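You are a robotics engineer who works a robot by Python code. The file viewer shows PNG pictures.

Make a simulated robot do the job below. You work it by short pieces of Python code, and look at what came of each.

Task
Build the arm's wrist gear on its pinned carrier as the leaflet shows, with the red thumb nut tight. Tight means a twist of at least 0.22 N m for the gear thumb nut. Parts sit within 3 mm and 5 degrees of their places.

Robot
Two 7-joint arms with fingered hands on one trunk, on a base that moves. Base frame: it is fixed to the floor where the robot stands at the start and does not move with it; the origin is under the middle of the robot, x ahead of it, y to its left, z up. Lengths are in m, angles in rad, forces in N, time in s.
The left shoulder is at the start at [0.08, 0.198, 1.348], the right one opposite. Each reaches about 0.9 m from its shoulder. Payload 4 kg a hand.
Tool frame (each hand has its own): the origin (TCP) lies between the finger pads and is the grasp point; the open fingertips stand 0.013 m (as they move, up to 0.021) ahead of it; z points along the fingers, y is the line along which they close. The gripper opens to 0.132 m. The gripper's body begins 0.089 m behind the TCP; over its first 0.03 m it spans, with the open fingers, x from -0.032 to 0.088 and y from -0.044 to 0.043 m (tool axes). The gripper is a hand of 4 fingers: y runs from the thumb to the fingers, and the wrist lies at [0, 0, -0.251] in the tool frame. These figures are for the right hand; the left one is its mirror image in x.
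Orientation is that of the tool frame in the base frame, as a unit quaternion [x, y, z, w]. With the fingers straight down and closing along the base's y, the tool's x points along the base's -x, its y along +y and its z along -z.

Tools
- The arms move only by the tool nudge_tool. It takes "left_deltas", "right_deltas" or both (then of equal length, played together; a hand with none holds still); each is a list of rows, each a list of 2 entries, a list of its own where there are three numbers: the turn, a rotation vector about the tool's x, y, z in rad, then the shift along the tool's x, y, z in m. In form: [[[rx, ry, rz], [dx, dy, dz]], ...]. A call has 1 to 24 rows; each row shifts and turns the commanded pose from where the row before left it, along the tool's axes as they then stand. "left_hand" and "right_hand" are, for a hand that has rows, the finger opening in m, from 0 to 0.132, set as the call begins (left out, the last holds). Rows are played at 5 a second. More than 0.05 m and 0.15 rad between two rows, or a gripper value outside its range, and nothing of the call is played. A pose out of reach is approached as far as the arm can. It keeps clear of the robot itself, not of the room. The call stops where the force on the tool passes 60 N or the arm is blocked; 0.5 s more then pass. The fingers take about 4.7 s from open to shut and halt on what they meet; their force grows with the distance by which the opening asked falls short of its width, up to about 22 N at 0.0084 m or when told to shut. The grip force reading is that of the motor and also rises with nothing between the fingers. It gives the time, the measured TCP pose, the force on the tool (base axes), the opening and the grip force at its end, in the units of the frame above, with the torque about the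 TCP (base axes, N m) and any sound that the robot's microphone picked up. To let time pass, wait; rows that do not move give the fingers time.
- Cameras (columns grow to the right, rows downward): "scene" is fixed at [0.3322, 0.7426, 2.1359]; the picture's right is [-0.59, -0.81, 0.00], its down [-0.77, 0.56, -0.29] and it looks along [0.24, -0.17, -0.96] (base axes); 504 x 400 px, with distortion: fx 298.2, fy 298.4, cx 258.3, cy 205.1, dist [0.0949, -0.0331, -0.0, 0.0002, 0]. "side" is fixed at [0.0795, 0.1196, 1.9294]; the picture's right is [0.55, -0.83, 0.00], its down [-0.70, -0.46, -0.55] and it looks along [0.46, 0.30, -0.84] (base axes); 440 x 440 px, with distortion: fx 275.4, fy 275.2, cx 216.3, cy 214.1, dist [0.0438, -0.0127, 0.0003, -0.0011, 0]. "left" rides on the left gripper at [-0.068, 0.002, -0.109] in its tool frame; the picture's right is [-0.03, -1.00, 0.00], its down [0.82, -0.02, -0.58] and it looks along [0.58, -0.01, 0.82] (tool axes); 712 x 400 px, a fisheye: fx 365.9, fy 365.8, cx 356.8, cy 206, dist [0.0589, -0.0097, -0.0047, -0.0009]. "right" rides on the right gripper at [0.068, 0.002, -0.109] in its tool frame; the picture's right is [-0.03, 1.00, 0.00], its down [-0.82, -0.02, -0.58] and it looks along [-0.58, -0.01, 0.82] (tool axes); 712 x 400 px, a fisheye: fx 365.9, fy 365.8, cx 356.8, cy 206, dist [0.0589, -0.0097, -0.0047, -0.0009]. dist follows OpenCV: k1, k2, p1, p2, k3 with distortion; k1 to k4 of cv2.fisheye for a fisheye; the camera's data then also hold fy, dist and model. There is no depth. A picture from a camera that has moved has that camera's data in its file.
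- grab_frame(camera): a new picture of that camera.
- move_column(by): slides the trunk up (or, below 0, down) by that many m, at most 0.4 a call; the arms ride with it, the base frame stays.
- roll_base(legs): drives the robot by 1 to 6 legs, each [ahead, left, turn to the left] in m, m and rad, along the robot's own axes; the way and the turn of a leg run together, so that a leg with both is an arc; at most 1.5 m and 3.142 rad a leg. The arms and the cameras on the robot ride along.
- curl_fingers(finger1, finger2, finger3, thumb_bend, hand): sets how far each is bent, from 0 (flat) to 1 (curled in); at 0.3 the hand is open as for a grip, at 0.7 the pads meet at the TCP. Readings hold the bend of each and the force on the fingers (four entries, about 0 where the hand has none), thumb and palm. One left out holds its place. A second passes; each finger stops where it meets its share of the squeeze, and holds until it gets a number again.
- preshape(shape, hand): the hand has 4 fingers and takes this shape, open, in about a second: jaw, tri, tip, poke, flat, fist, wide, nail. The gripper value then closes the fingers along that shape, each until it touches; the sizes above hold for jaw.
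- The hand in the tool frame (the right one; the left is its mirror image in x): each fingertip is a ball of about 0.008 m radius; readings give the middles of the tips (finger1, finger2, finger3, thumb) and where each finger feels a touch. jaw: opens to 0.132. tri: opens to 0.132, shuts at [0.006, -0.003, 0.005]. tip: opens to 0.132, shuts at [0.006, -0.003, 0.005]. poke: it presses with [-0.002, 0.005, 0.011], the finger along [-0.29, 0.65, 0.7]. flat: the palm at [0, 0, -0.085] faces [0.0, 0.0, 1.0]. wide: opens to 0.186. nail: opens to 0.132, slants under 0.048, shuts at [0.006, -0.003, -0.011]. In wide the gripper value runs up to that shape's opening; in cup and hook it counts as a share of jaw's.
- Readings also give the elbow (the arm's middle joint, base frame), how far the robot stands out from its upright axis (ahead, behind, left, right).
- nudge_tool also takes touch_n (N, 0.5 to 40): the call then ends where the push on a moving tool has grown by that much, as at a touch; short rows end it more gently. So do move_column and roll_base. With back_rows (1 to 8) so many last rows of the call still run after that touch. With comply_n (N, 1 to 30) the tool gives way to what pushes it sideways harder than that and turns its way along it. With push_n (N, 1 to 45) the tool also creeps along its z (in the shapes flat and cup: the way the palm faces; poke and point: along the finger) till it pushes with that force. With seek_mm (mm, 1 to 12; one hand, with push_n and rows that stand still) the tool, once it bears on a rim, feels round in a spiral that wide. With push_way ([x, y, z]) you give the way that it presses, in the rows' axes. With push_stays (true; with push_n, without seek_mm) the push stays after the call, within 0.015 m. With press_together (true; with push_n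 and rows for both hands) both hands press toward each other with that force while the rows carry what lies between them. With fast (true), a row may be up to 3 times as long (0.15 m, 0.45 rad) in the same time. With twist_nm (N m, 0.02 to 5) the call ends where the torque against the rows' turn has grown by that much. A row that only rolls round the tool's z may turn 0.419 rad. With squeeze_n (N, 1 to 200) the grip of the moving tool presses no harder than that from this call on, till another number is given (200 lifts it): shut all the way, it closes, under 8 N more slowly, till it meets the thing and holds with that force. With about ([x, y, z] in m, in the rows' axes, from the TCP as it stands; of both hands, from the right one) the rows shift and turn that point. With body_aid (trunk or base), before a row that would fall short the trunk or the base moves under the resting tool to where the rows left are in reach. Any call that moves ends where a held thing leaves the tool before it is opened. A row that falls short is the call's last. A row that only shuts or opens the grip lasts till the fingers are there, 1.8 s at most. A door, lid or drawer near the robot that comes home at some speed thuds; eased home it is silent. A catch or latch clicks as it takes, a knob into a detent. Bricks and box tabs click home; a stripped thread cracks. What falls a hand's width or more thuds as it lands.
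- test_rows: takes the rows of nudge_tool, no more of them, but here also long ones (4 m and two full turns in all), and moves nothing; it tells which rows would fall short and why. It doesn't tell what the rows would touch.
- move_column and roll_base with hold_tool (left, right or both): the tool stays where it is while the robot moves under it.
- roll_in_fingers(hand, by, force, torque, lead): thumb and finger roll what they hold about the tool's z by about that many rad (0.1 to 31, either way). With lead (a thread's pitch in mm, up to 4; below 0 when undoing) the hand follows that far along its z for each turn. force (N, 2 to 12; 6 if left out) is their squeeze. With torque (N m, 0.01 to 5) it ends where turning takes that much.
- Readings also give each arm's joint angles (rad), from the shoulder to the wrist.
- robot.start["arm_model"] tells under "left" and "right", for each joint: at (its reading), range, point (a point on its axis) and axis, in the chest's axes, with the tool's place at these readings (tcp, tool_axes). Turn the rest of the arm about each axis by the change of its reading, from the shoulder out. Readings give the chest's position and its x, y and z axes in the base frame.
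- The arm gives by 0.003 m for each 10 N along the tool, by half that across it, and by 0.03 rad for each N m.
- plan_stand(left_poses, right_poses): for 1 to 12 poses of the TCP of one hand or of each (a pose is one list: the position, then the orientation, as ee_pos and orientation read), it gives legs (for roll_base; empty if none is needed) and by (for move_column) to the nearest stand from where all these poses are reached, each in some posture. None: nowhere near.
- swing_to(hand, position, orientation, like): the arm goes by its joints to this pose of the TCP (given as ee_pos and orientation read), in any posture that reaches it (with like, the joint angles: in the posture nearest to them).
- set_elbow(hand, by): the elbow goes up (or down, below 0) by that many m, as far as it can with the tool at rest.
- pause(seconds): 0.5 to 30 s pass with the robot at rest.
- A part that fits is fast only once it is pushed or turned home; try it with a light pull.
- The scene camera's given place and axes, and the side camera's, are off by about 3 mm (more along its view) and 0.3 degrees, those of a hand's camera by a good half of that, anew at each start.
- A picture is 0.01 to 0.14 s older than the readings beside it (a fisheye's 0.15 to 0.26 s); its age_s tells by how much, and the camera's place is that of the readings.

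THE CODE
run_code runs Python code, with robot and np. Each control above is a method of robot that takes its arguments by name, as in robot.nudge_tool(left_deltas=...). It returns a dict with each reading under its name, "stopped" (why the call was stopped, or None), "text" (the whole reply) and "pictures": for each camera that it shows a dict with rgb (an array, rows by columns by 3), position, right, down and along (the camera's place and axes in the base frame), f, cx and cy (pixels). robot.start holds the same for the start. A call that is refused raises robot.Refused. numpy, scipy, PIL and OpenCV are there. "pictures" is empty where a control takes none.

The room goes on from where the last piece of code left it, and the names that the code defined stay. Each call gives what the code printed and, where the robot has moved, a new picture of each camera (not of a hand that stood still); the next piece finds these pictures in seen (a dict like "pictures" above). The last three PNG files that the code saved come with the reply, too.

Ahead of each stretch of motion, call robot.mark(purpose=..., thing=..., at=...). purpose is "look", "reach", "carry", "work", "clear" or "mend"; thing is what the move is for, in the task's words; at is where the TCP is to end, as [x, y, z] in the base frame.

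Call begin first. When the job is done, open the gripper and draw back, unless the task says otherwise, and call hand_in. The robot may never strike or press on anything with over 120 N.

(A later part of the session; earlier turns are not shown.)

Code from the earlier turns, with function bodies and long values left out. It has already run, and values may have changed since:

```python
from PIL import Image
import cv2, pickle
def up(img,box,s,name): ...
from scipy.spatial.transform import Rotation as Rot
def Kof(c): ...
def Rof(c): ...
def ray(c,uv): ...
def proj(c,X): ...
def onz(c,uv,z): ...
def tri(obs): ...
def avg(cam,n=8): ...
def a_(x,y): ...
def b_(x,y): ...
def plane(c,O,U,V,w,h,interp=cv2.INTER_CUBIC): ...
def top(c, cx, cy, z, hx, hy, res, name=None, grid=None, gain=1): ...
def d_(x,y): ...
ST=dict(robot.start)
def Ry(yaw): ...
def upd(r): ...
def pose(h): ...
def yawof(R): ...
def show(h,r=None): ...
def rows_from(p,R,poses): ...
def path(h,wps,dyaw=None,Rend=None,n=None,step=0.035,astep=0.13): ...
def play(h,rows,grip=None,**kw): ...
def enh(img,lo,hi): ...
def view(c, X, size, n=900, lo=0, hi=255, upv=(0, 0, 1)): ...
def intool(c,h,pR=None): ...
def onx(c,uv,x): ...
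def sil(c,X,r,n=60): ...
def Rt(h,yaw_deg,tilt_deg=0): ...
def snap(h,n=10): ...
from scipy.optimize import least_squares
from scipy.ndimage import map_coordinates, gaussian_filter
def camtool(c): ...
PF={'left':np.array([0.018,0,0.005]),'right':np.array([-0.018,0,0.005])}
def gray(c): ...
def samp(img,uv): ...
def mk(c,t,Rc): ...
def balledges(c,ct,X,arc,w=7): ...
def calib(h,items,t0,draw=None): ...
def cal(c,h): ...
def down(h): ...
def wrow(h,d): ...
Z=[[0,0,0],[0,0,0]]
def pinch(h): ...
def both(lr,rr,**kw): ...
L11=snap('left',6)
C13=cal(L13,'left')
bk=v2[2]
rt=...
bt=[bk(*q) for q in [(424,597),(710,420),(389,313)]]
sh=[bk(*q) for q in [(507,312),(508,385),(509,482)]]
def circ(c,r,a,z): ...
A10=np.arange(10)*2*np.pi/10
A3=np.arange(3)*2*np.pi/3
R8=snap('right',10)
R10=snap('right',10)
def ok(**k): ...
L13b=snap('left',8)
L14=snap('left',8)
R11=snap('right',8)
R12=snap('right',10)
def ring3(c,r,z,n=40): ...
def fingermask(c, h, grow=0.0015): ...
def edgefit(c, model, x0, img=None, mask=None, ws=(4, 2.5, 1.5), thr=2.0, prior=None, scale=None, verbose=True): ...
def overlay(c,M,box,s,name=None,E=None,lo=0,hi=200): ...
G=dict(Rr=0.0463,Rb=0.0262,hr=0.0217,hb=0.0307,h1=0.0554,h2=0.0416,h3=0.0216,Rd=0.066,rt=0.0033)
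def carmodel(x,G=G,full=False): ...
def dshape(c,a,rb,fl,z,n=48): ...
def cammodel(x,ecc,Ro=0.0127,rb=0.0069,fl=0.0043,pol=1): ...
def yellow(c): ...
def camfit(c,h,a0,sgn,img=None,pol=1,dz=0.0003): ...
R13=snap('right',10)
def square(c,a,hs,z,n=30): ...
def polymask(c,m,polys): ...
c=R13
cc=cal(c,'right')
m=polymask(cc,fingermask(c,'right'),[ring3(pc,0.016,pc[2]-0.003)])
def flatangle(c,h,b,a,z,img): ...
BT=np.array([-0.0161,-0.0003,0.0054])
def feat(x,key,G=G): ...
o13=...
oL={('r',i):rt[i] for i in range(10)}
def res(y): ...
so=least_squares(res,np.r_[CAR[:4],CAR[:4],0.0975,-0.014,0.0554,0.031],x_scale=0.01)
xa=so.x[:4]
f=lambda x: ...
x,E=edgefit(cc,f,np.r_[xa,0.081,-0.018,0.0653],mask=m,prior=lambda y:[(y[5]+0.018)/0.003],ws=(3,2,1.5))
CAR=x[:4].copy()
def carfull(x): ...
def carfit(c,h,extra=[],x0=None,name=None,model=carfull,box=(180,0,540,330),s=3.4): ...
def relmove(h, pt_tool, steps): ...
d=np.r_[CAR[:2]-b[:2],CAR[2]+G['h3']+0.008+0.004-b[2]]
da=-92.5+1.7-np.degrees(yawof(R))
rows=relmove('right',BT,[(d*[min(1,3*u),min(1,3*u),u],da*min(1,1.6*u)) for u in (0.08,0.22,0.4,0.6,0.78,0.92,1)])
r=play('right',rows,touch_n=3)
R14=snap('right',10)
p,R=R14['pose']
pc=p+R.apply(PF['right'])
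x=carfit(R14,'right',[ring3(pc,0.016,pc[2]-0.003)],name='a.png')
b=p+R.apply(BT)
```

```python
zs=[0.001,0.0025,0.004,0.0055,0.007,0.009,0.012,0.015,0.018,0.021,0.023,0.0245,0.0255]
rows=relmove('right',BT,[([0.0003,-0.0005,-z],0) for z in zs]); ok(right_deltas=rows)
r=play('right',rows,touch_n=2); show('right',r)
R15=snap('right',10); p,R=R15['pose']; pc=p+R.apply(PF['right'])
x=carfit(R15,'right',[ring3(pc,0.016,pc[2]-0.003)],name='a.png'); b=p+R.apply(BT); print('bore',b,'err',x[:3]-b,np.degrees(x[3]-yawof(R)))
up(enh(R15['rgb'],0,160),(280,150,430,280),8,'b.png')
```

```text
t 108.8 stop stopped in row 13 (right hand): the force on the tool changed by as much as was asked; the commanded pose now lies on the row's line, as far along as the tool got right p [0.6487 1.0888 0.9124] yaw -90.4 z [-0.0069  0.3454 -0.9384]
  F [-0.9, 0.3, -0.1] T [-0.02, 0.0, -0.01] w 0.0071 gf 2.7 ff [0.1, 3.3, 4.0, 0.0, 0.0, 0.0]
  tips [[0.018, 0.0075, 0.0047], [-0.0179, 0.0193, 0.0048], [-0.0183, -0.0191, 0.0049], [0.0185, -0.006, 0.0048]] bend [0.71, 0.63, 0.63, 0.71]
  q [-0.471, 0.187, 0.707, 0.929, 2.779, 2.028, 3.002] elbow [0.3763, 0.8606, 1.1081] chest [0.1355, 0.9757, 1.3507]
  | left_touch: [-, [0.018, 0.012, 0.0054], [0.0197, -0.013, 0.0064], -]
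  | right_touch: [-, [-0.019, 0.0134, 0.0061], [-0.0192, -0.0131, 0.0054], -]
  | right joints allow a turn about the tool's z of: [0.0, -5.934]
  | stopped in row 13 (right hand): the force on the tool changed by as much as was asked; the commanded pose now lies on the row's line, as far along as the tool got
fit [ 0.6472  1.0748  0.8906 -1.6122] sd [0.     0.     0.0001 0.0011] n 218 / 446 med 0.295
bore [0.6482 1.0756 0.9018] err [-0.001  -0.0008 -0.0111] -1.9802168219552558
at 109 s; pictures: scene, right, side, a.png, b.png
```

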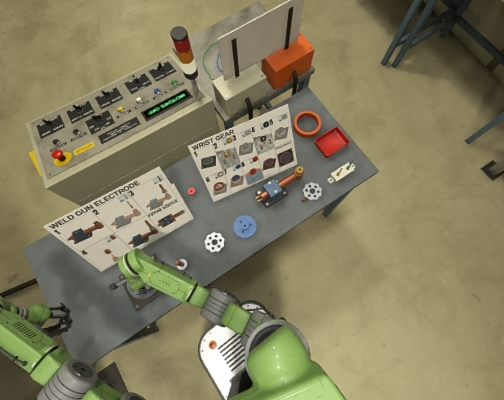

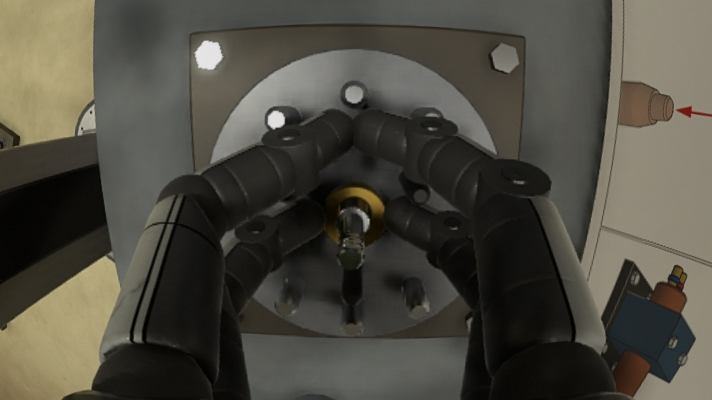

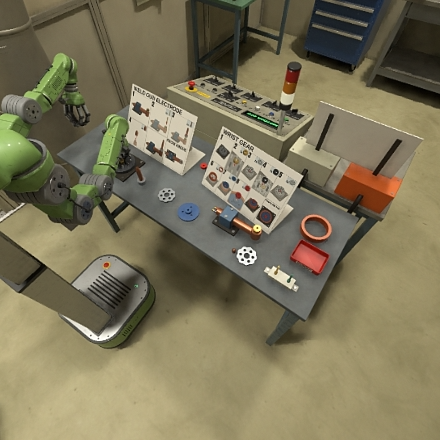

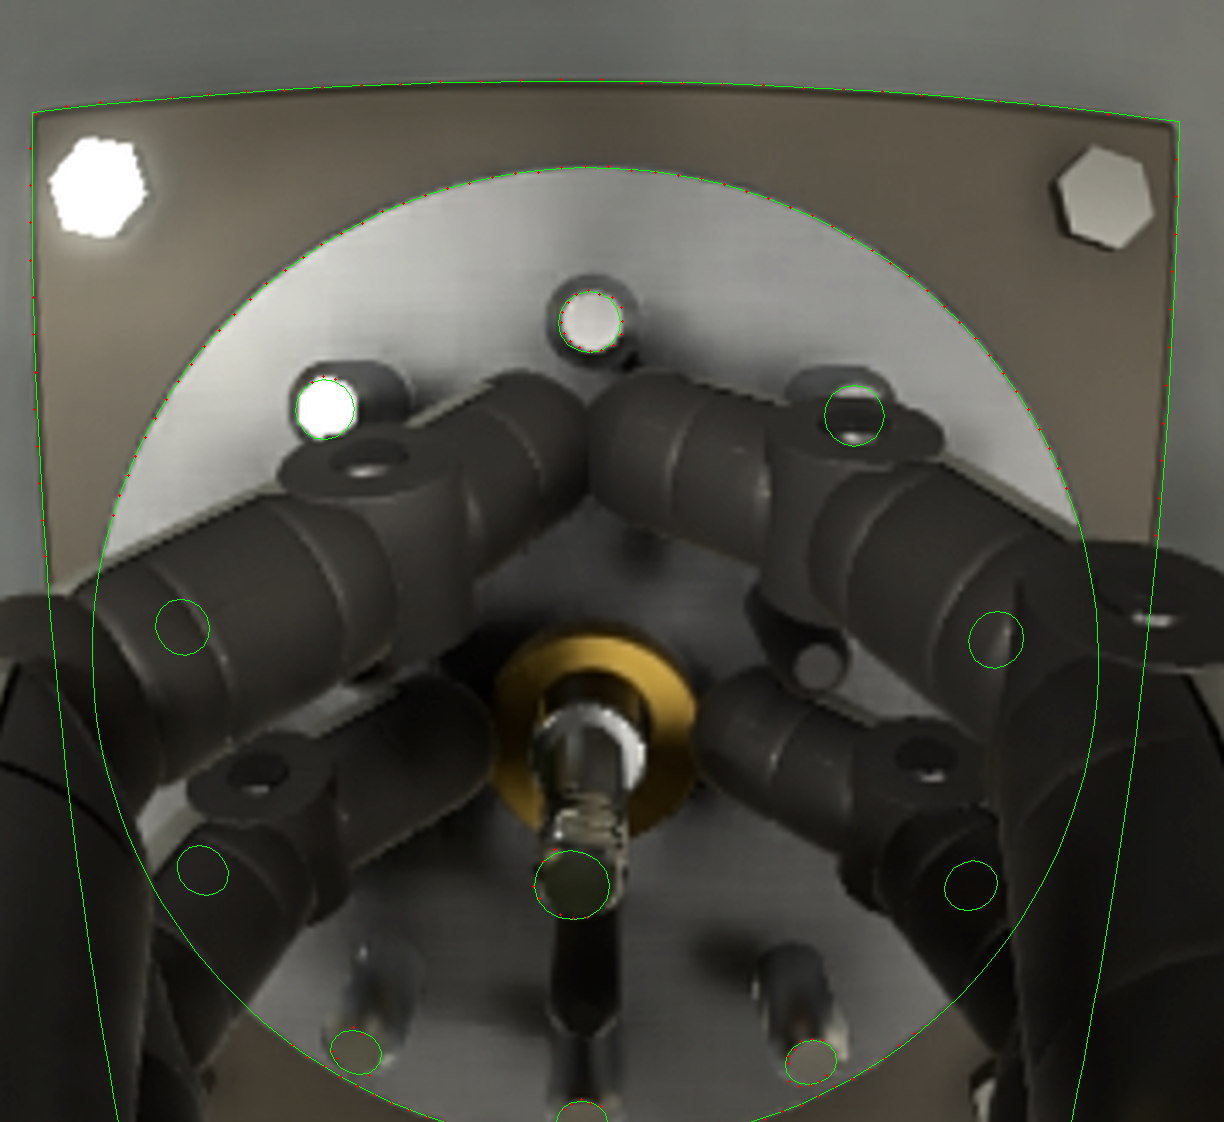

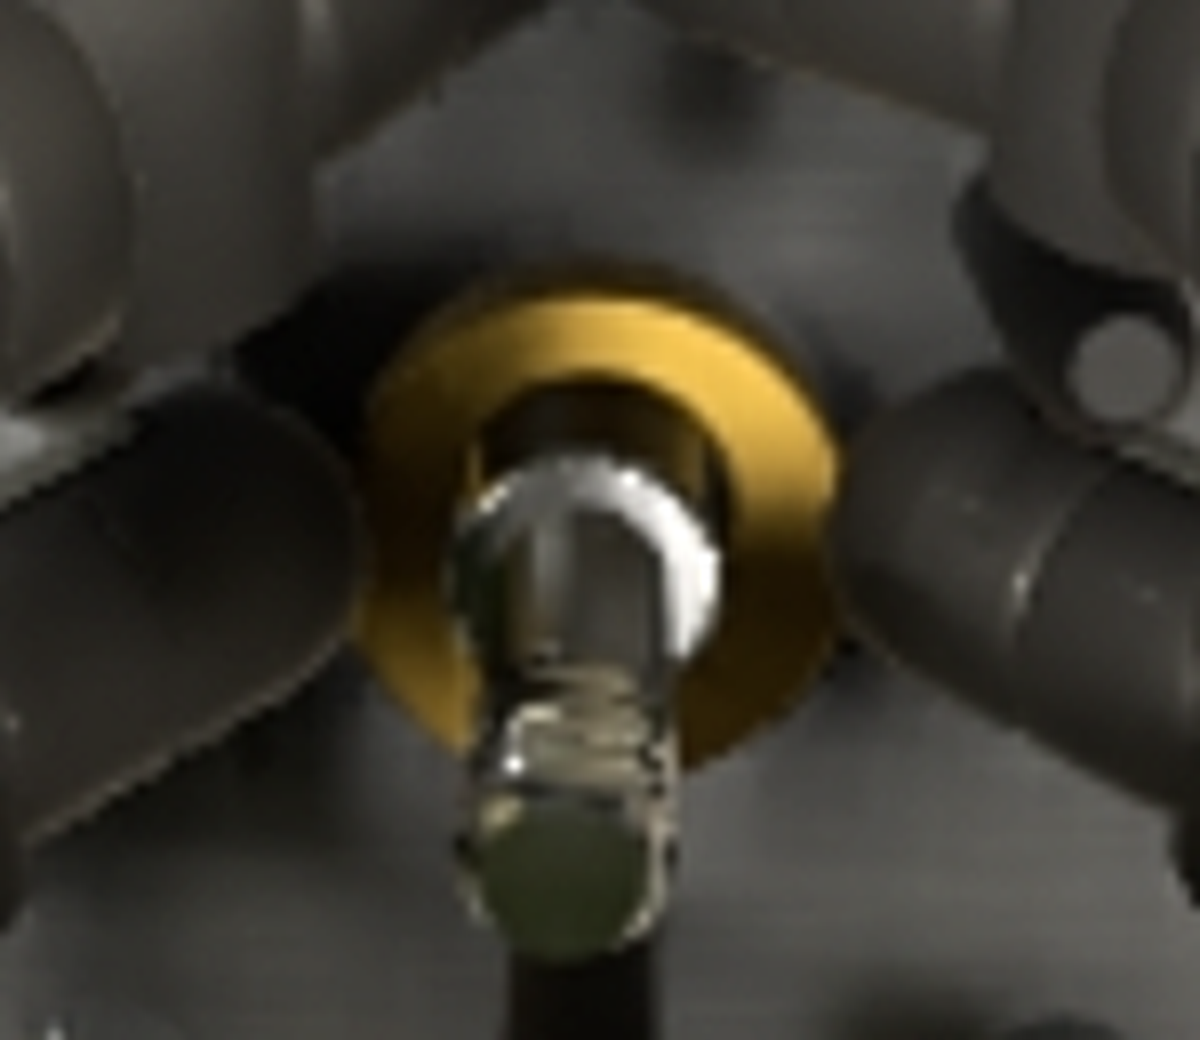

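```python
robot.mark(purpose='clear',thing='brass eccentric cam',at=(pose('right')[0]+[0,0,0.06]).tolist())
r=upd(robot.curl_fingers(finger2=0.59,finger3=0.59,hand='right')); show('right',r)
R16=snap('right',10); up(enh(R16['rgb'],0,160),(280,150,430,280),8,'b.png')
# disc A from earlier views
W=Image.new('RGB',(1500,1500))
for i,(c,h) in enumerate([(L11,'left'),(L14,'left'),(L13b,'left'),(R12,'right')]):
    W.paste(top(cal(c,h),0.617,0.762,0.8705,0.056,0.056,0.00015,None,0.01,1.0),((i%2)*750,(i//2)*750))
W.save('a.png')
```

```text
t 110.7 stop None right p [0.6504 1.0896 0.9132] yaw -90.4 z [-0.0041  0.3454 -0.9385]
  F [3.2, 1.7, 2.2] T [-0.02, 0.06, 0.01] w 0.0001 gf 2.7 ff [0.0, 0.8, 4.0, 0.0, 0.0, 0.1]
  tips [[0.018, 0.0075, 0.0047], [-0.0183, 0.0288, 0.0058], [-0.0171, -0.0233, 0.0047], [0.0185, -0.006, 0.0048]] bend [0.71, 0.57, 0.61, 0.71]
  q [-0.471, 0.187, 0.709, 0.929, 2.779, 2.03, 3.0] elbow [0.3763, 0.8618, 1.1098] chest [0.1356, 0.9759, 1.352]
  | left_touch: [-, [0.018, 0.0128, 0.006], [0.019, -0.0132, 0.0059], -]
  | right_touch: [-, [-0.0252, 0.0398, -0.0063], [-0.0234, -0.0439, -0.0069], -]
at 111 s; pictures: scene, right, side, b.png, a.png
```

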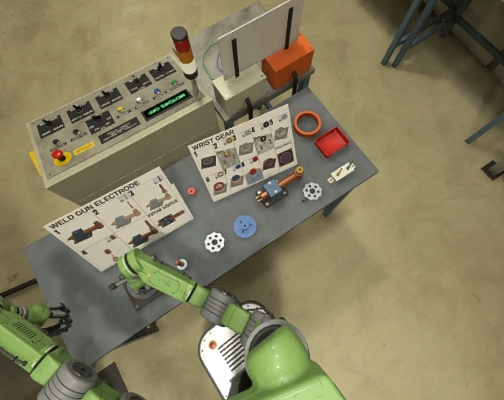

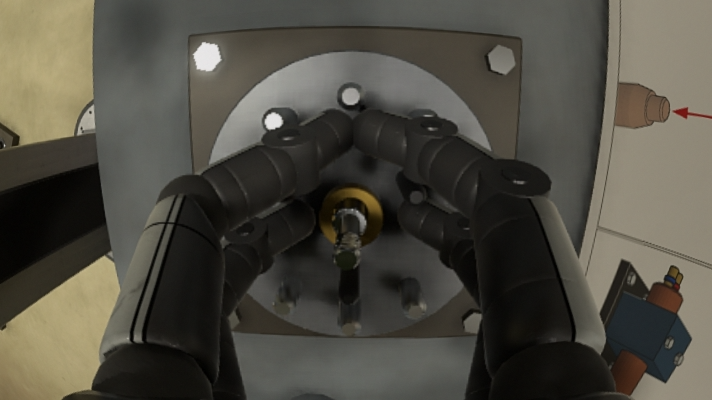

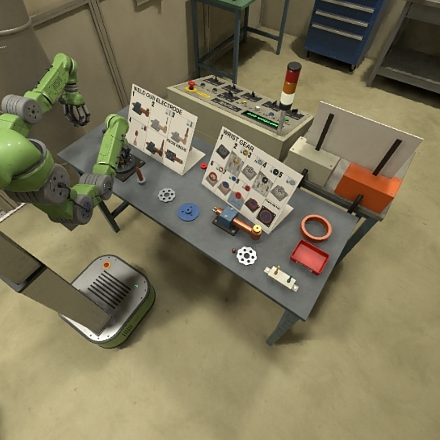

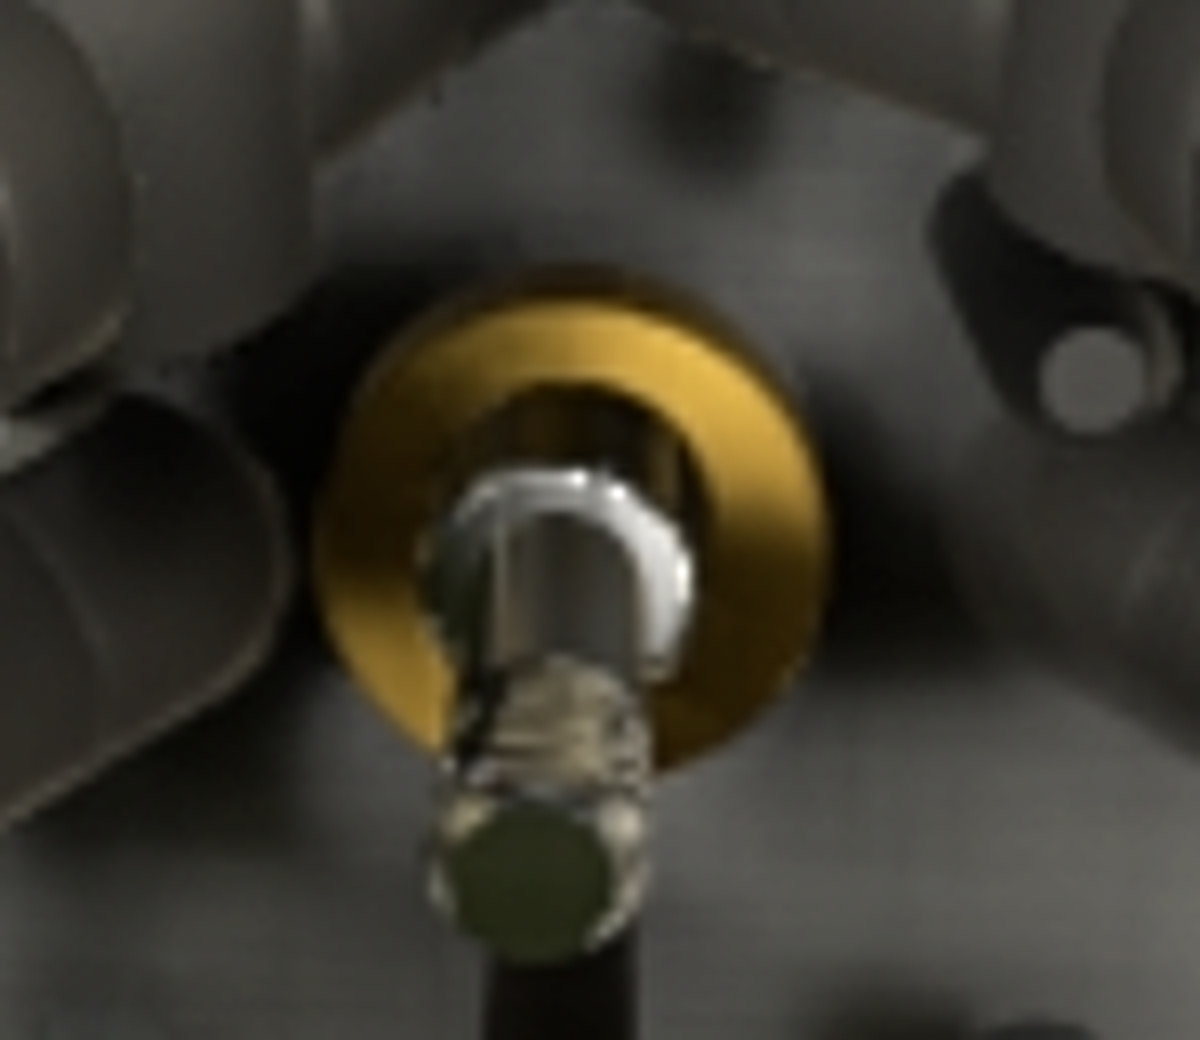

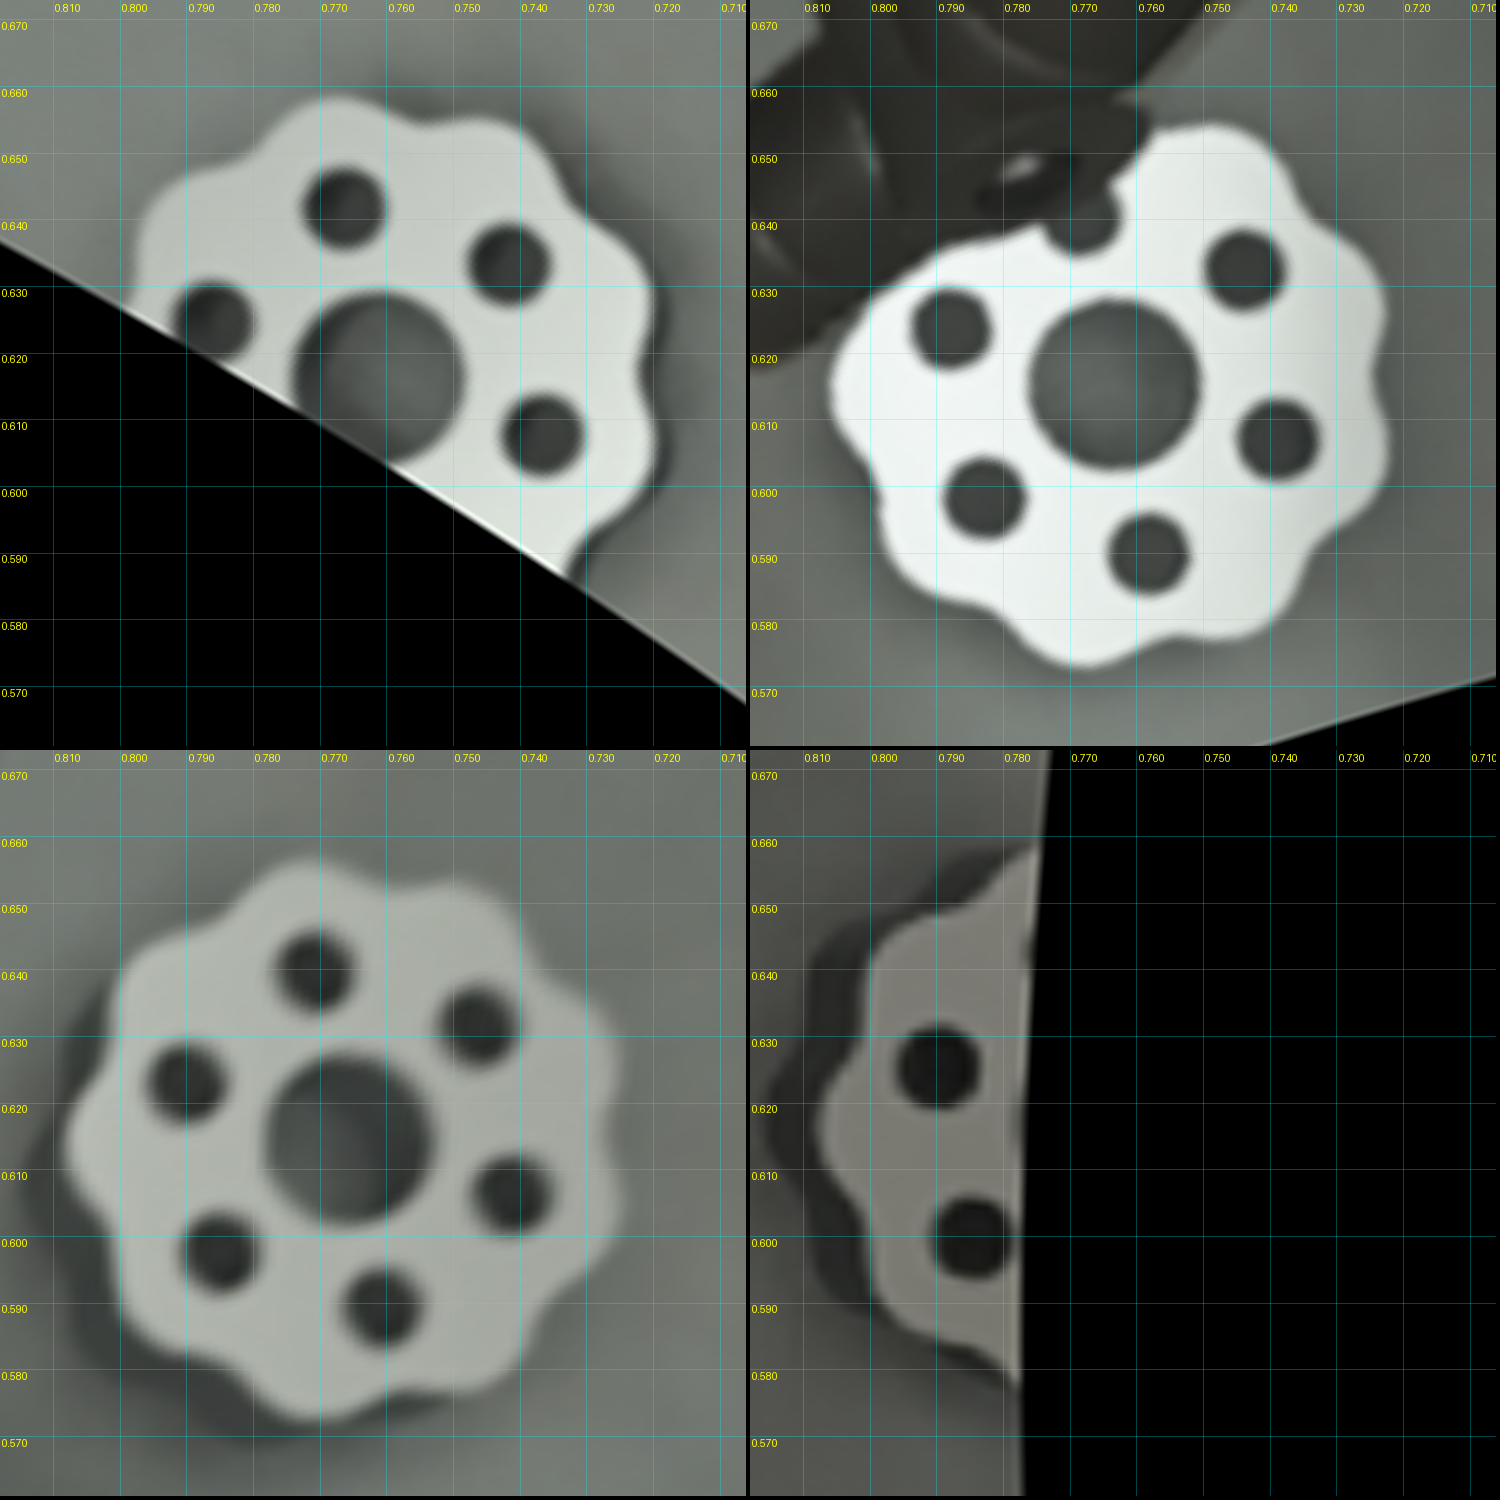

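```python
def cyc(c,a,z,off=0.0057,n=180,R=0.046,e=0.002,N=10):
    # lobe tip toward angle a
    t=np.linspace(0,2*np.pi,n,endpoint=False); q=R*np.exp(1j*t)+e*np.exp(1j*N*t); d=R*np.exp(1j*t)+N*e*np.exp(1j*N*t)
    q=(q-off*d/np.abs(d))*np.exp(1j*a); return np.c_[c[0]+q.real,c[1]+q.imag,np.full(n,z)]
A6=np.arange(6)*np.pi/3
DD=[0.0057,0.0131,0.0062,0.026]
def discmodel(x,D_=None):
    off,rb_,rh,Rh=DD if D_ is None else D_; c=x[:2];z=x[2];a=x[3]
    return [(cyc(c,a,z,off),1),(ring3(c,rb_,z,40),-1)]+[(ring3(q,rh,z,20),-1) for q in circ(c,Rh,a+A6,z)]
f=lambda x: discmodel(x[:4],[x[4],x[5],x[6],0.026])
x,E=edgefit(cal(L14,'left'),f,[0.615,0.763,0.8705,np.radians(11),0.0057,0.0131,0.0062],mask=fingermask(L14,'left')); DA=x[:4].copy(); print(np.degrees(x[3]))
rows=relmove('right',BT,[([-0.001*min(1,z/0.01),0,z],0) for z in (0.005,0.016,0.034,0.058)])
r=play('right',rows); assert not r['stopped']
R17=snap('right',6); L17=snap('left',8)
yawp=np.degrees(DA[3])+120-90; Rg=Rt('right',yawp,0); tgt=np.array([DA[0],DA[1],0.90])
rows=path('right',[[0.645,1.03,1.005],[0.63,0.90,1.01],[0.618,0.785,0.985],tgt],Rend=Rg,n=19); ok(right_deltas=rows)
robot.mark(purpose='reach',thing='first cycloid disc',at=[DA[0],DA[1],0.876])
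r=play('right',rows,grip=0.092); show('right',r)
R18=snap('right',10); L18=snap('left',10)
x,E=edgefit(cal(R18,'right'),f,np.r_[DA,x[4:]],mask=fingermask(R18,'right'),ws=(8,5,3,2,1.5)); print(np.degrees(x[3]))
overlay(cal(R18,'right'),f(x),(180,0,540,300),3.5,'a.png',E)
view(cal(L18,'left'),[0.648,1.075,0.91],0.08,900,0,160)[0].save('b.png')
```

```text
fit [0.6153 0.7631 0.8695 0.1977 0.0053 0.013  0.0061] sd [0.     0.0001 0.0005 0.0015 0.0001 0.0001 0.    ] n 274 / 340 med 0.096
11.328777096834681
t 120.0 stop None right p [0.616  0.7634 0.8982] yaw 40.9 z [ 0.0037  0.0014 -1.    ]
  F [-0.9, -0.4, 0.5] T [0.01, 0.02, 0.0] w 0.0903 gf 0.1 ff [0.1, 0.1, 0.0, 0.0, 0.0, 0.1]
  tips [[0.018, 0.0535, 0.0064], [-0.0181, 0.0536, 0.0047], [-0.018, -0.0537, 0.0057], [0.0169, -0.0546, 0.006]] bend [0.42, 0.42, 0.42, 0.44]
  q [0.04, -0.44, 1.511, 0.63, 2.431, 2.093, 0.11] elbow [0.3048, 0.7727, 1.1493] chest [0.1339, 0.9736, 1.3479]
  | left_touch: [-, [0.0182, 0.0125, 0.0062], [0.0195, -0.0131, 0.0062], -]
  | right joints allow a turn about the tool's z of: [3.491, -3.142]
fit [0.6177 0.7627 0.8697 0.1972 0.0055 0.0132 0.0064] sd [0.0001 0.0001 0.0002 0.001  0.0001 0.     0.    ] n 336 / 340 med 0.197
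11.297948257887274
at 121 s; pictures: scene, right, side, a.png, b.png
```

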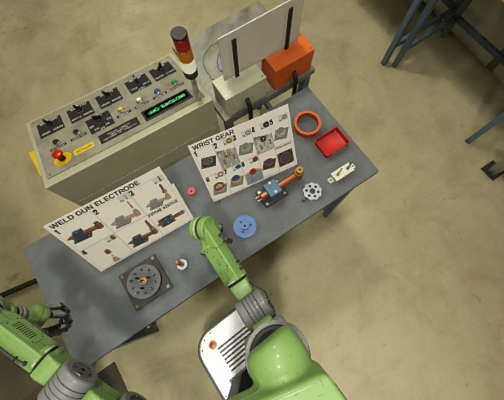

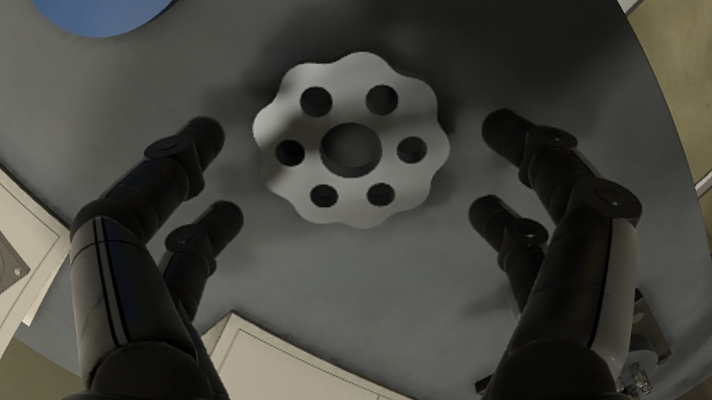

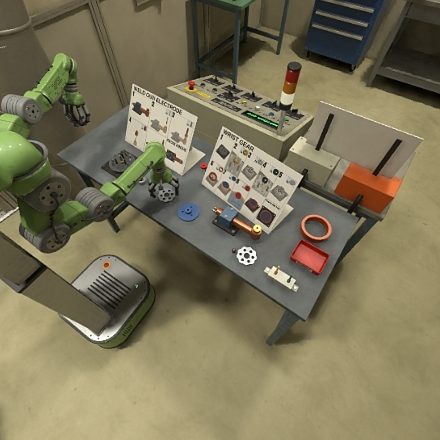

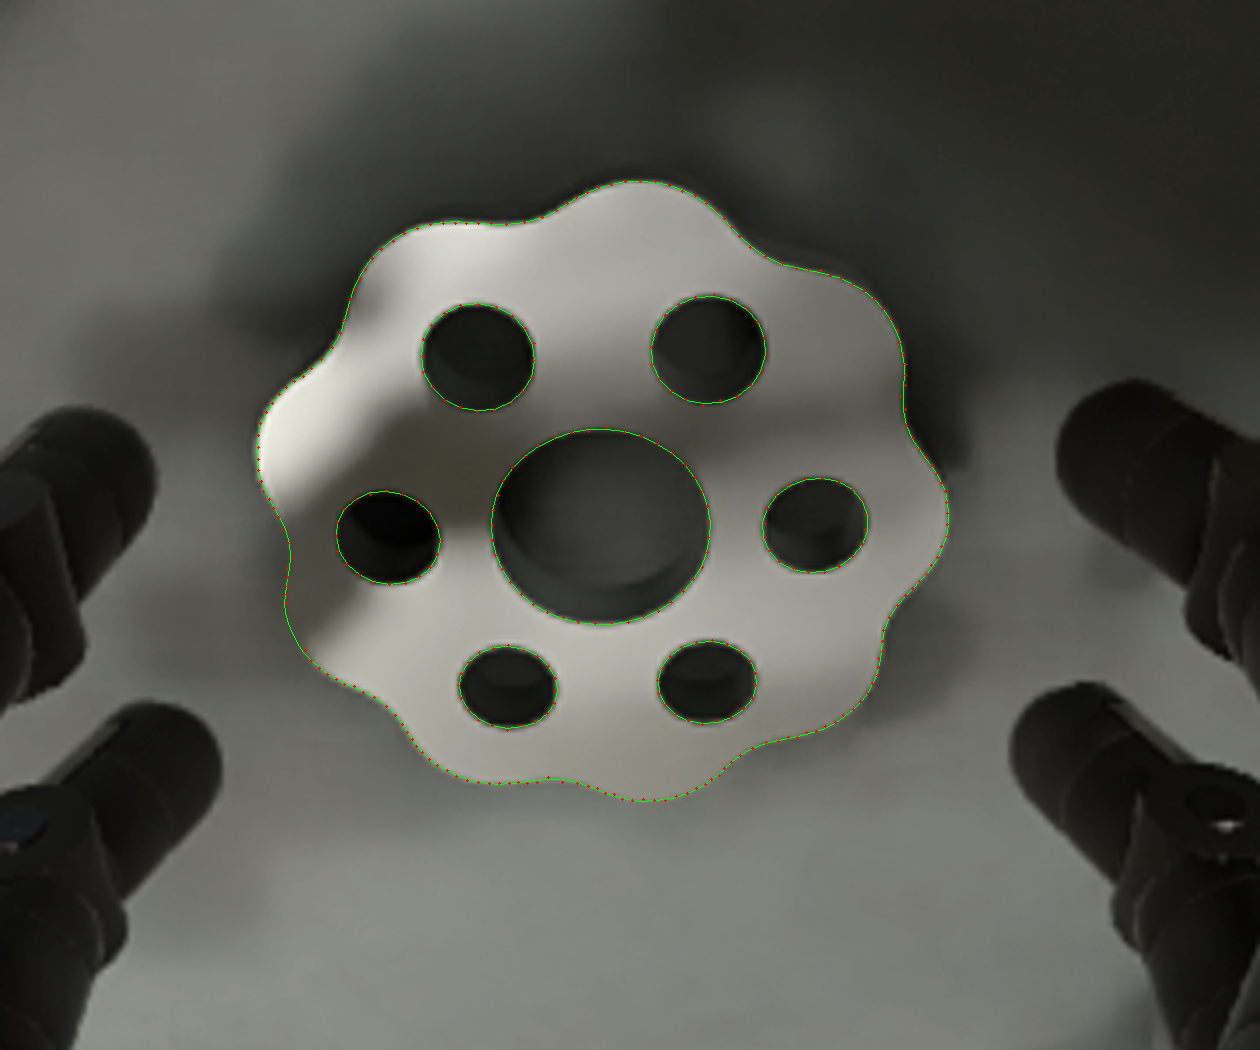

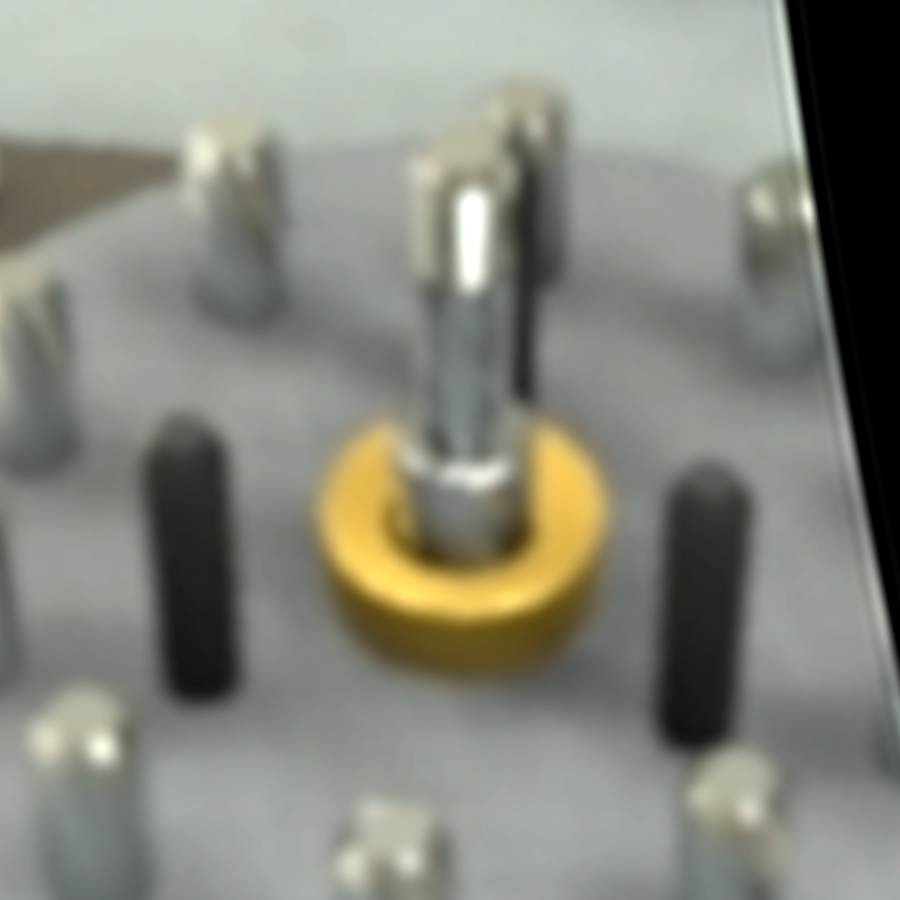

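```python
DD=[0.0055,0.0132,0.0064,0.026]; DA=x[:4].copy()
cl=cal(L18,'left'); xl,_=edgefit(cl,lambda y: carfull(y)[:1]+carfull(y)[-1:],[0.649,1.0765,0.89,-1.614],mask=fingermask(L18,'left'))
yl=L18['rgb'][...,0].astype(float)*1.0-0.6*L18['rgb'][...,2]
for Ro in (0.0128,):
    f2=lambda y:[(ring3(y[:2],Ro,y[2],50),1)]
    y_,E=edgefit(cl,f2,[xl[0],xl[1]-0.002,xl[2]+0.009],img=yl,prior=lambda y:[(y[1]-xl[1]+0.002)/0.0001]); print('cam top over face',y_[2]-xl[2])
Rg=Rt('right',np.degrees(DA[3])+30,0); tgt=np.r_[DA[:2],0.880]-Rg.apply([0,0.002,0])
p,R=pose('right')
poses=[(p+(tgt-p)*np.array([min(1,2*u),min(1,2*u),u]),Rg) for u in (0.25,0.5,0.75,1)]+[(tgt-[0,0,0.0015*i],Rg) for i in range(1,8)]
r=play('right',rows_from(p,R,poses),touch_n=3); show('right',r)
F0=np.array(ST['right_ft_force'])
r=upd(robot.nudge_tool(right_deltas=[Z]*6,right_hand=0.05,squeeze_n=14,push_n=7)); show('right',r)
R19=snap('right',8)
x,E=edgefit(cal(R19,'right'),discmodel,DA,mask=fingermask(R19,'right'),ws=(8,5,3,2,1.5)); print(np.degrees(x[3]))
overlay(cal(R19,'right'),discmodel(x),(180,0,540,300),3.5,'a.png',E)
```

```text
fit [ 0.6463  1.0764  0.8917 -1.6211] sd [0.0001 0.0003 0.0004 0.003 ] n 123 / 270 med 0.232
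fit [0.6469 1.0744 0.9016] sd [0.0001 0.     0.0002] n 44 / 50 med 0.102
cam top over face 0.009924380795558574
t 126.1 stop stopped in row 11 (right hand): the force on the tool changed by as much as was asked; the commanded pose now lies on the row's line, as far along as the tool got right p [0.6178 0.7601 0.8727] yaw 41.1 z [ 0.0026 -0.0012 -1.    ]
  F [0.1, -0.2, 0.5] T [0.0, 0.04, 0.01] w 0.0919 gf 0.0 ff [0.3, 0.1, 0.1, 0.0, 0.0, 0.0]
  tips [[0.0182, 0.0538, 0.0045], [-0.0181, 0.0536, 0.0047], [-0.0184, -0.054, 0.0047], [0.0169, -0.0546, 0.006]] bend [0.42, 0.42, 0.42, 0.42]
  q [0.045, -0.396, 1.391, 0.682, 2.45, 2.059, 0.115] elbow [0.3113, 0.7697, 1.1298] chest [0.1352, 0.9745, 1.3457]
  | left_touch: [-, [0.0183, 0.0132, 0.0059], [0.0186, -0.014, 0.0064], -]
  | right_touch: [[0.0209, 0.058, 0.0134], -, -, -]
  | right joints allow a turn about the tool's z of: [3.142, -3.142]
  | stopped in row 11 (right hand): the force on the tool changed by as much as was asked; the commanded pose now lies on the row's line, as far along as the tool got
t 128.8 stop None right p [0.6183 0.7603 0.8725] yaw 41.5 z [ 0.0045 -0.0005 -1.    ]
  F [-1.7, 1.4, 7.6] T [0.11, 0.06, -0.02] w 0.0685 gf 14.0 ff [13.7, 13.5, 15.7, 0.0, 8.1, 0.0]
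  tips [[0.0186, 0.0405, 0.0052], [-0.0176, 0.042, 0.0052], [-0.0185, -0.0443, 0.0047], [0.0191, -0.0425, 0.0049]] bend [0.5, 0.5, 0.48, 0.49]
  q [0.047, -0.387, 1.384, 0.679, 2.45, 2.056, 0.113] elbow [0.3099, 0.7718, 1.1307] chest [0.1331, 0.9754, 1.3471]
  | left_touch: [-, [0.0178, 0.0132, 0.0053], [0.0193, -0.0132, 0.0056], -]
  | right_touch: [[0.0182, 0.0364, 0.0068], [-0.0177, 0.037, 0.0063], [-0.0162, -0.0394, 0.0074], [0.0159, -0.038, 0.0048]]
  | right joints allow a turn about the tool's z of: [3.142, -3.142]
fit [0.6187 0.7602 0.8688 0.201 ] sd [0.     0.     0.0001 0.001 ] n 287 / 340 med 0.203
11.516354636948359
at 129 s; pictures: scene, right, side, a.png
```

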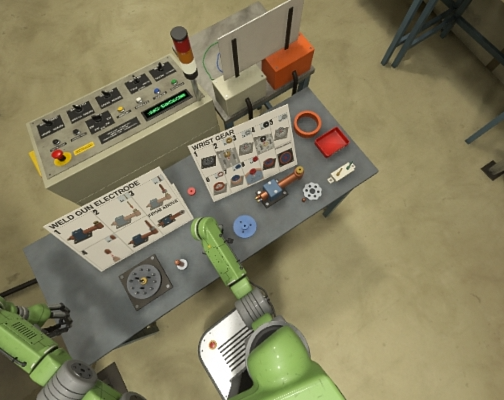

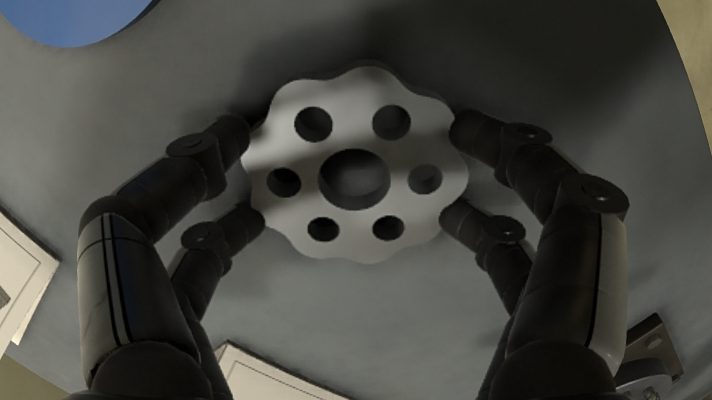

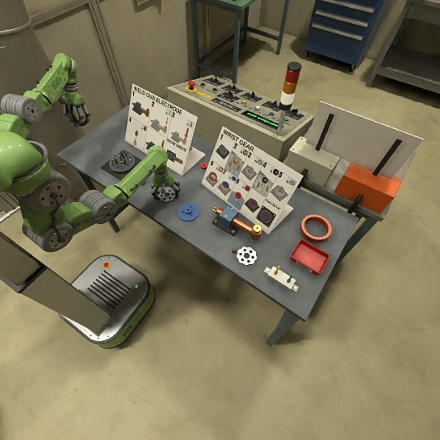

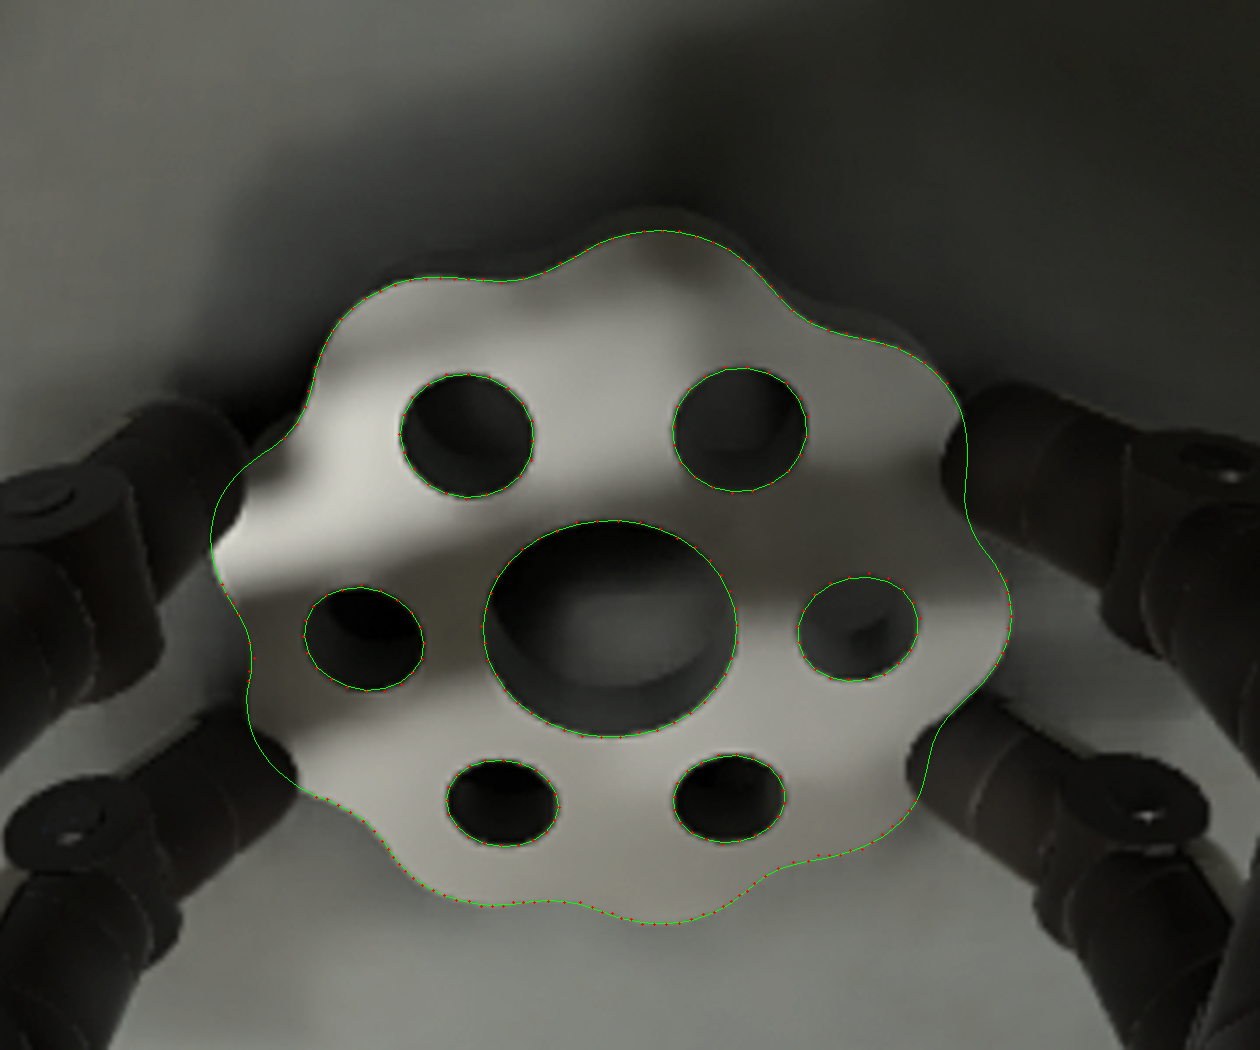

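```python
p,R=R19['pose']; DT=R.inv().apply(x[:3]-p); DAo=x[3]+np.radians(120)-yawof(R); print(DT,np.degrees(DAo))
CAR=np.array([0.647,1.0742,0.8904,np.radians(-92.45)])
ua=np.array([np.cos(CAR[3]),np.sin(CAR[3])])
Rg=Ry(CAR[3]+np.pi-DAo); tgt=np.r_[CAR[:2]+0.002*ua,0.963]-Rg.apply(DT)
robot.mark(purpose='carry',thing='first cycloid disc',at=[tgt[0],tgt[1],0.921])
r=play('right',[wrow('right',[0,0,z]) for z in (0.003,0.007,0.012)]); show('right',r)
assert ST['right_width']>0.06 and not r['stopped']
rows=path('right',[[0.62,0.785,0.975],[0.63,0.88,1.008],[0.64,1.0,1.005],tgt],Rend=Rg,n=14); ok(right_deltas=rows)
r=play('right',rows); show('right',r)
R20=snap('right',10); L20=snap('left',8)
def disc6(x):
    M=discmodel([0,0,0,x[3]]); Rq=Rot.from_rotvec([x[4],x[5],0]); return [(Rq.apply(q)+x[:3],pol) for q,pol in M]
def discfit(c,h,DT,DAo):
    p,R=c['pose']; x,E=edgefit(cal(c,h),disc6,np.r_[p+R.apply(DT),yawof(R)+DAo,0,0],mask=fingermask(c,h),ws=(3,2,1.5)); return x,E
xd,E=discfit(R20,'right',DT,DAo); p,R=R20['pose']; print(R.inv().apply(xd[:3]-p),np.degrees(xd[3]-yawof(R)))
overlay(cal(R20,'right'),disc6(xd),(180,0,540,300),3.5,'b.png',E)
xc=carfit(R20,'right',[ring3(xd,0.045,xd[2]),ring3(xd,0.045,xd[2]-0.008)],name='a.png')
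print('err',xc[:2]+0.002*ua-xd[:2],np.degrees(xc[3]+np.pi-xd[3]))
```

```text
[-0.0003 -0.0003  0.0037] 90.0423441013778
t 130.9 stop None right p [0.6181 0.7602 0.8935] yaw 41.5 z [ 0.0007 -0.0019 -1.    ]
  F [0.3, 0.2, -2.8] T [-0.02, 0.01, 0.01] w 0.0686 gf 13.7 ff [11.2, 11.6, 13.6, 0.0, 8.8, 0.0]
  tips [[0.0179, 0.0395, 0.0051], [-0.0176, 0.042, 0.0052], [-0.0185, -0.0443, 0.0047], [0.0191, -0.0425, 0.0049]] bend [0.5, 0.5, 0.48, 0.49]
  q [0.044, -0.408, 1.44, 0.684, 2.412, 2.119, 0.08] elbow [0.308, 0.7745, 1.1406] chest [0.1347, 0.9744, 1.3465]
  | left_touch: [-, [0.0184, 0.0126, 0.0055], [0.0189, -0.0129, 0.0057], -]
  | right_touch: [[0.0182, 0.0347, 0.0053], [-0.0178, 0.0347, 0.0047], [-0.0149, -0.0391, 0.0051], [0.016, -0.039, 0.0047]]
  | right joints allow a turn about the tool's z of: [3.142, -3.142]
t 135.2 stop None right p [0.646  1.0739 0.9644] yaw -2.5 z [-0.002 -0.002 -1.   ]
  F [-0.8, 0.4, -3.5] T [0.03, 0.03, 0.0] w 0.0689 gf 13.9 ff [10.8, 11.8, 13.8, 0.1, 9.6, 0.0]
  tips [[0.0179, 0.0395, 0.0051], [-0.0176, 0.042, 0.0052], [-0.0185, -0.0443, 0.0047], [0.0179, -0.0429, 0.0048]] bend [0.5, 0.5, 0.48, 0.49]
  q [-0.595, 0.328, 0.827, 0.745, 2.199, 2.443, 1.272] elbow [0.3944, 0.9029, 1.1527] chest [0.1352, 0.9754, 1.3472]
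  | left_touch: [-, [0.0174, 0.0135, 0.0057], [0.019, -0.0129, 0.0054], -]
  | right_touch: [[0.0186, 0.0347, 0.0048], [-0.0181, 0.0354, 0.0049], [-0.0157, -0.0399, 0.0048], [0.0158, -0.039, 0.0046]]
  | right joints allow a turn about the tool's z of: [1.92, -4.538]
fit [ 0.6463  1.0733  0.9604  1.5293 -0.0076 -0.0009] sd [0.     0.     0.0001 0.0012 0.002  0.0021] n 273 / 340 med 0.204
[-0.0003 -0.0005  0.004 ] 90.1416420975586
fit [ 0.6471  1.0741  0.8892 -1.6135] sd [0.0001 0.0001 0.0002 0.0021] n 110 / 446 med 0.284
err [ 0.0007 -0.0012] -0.06862305246570095
at 137 s; pictures: scene, right, side, b.png, a.png
```

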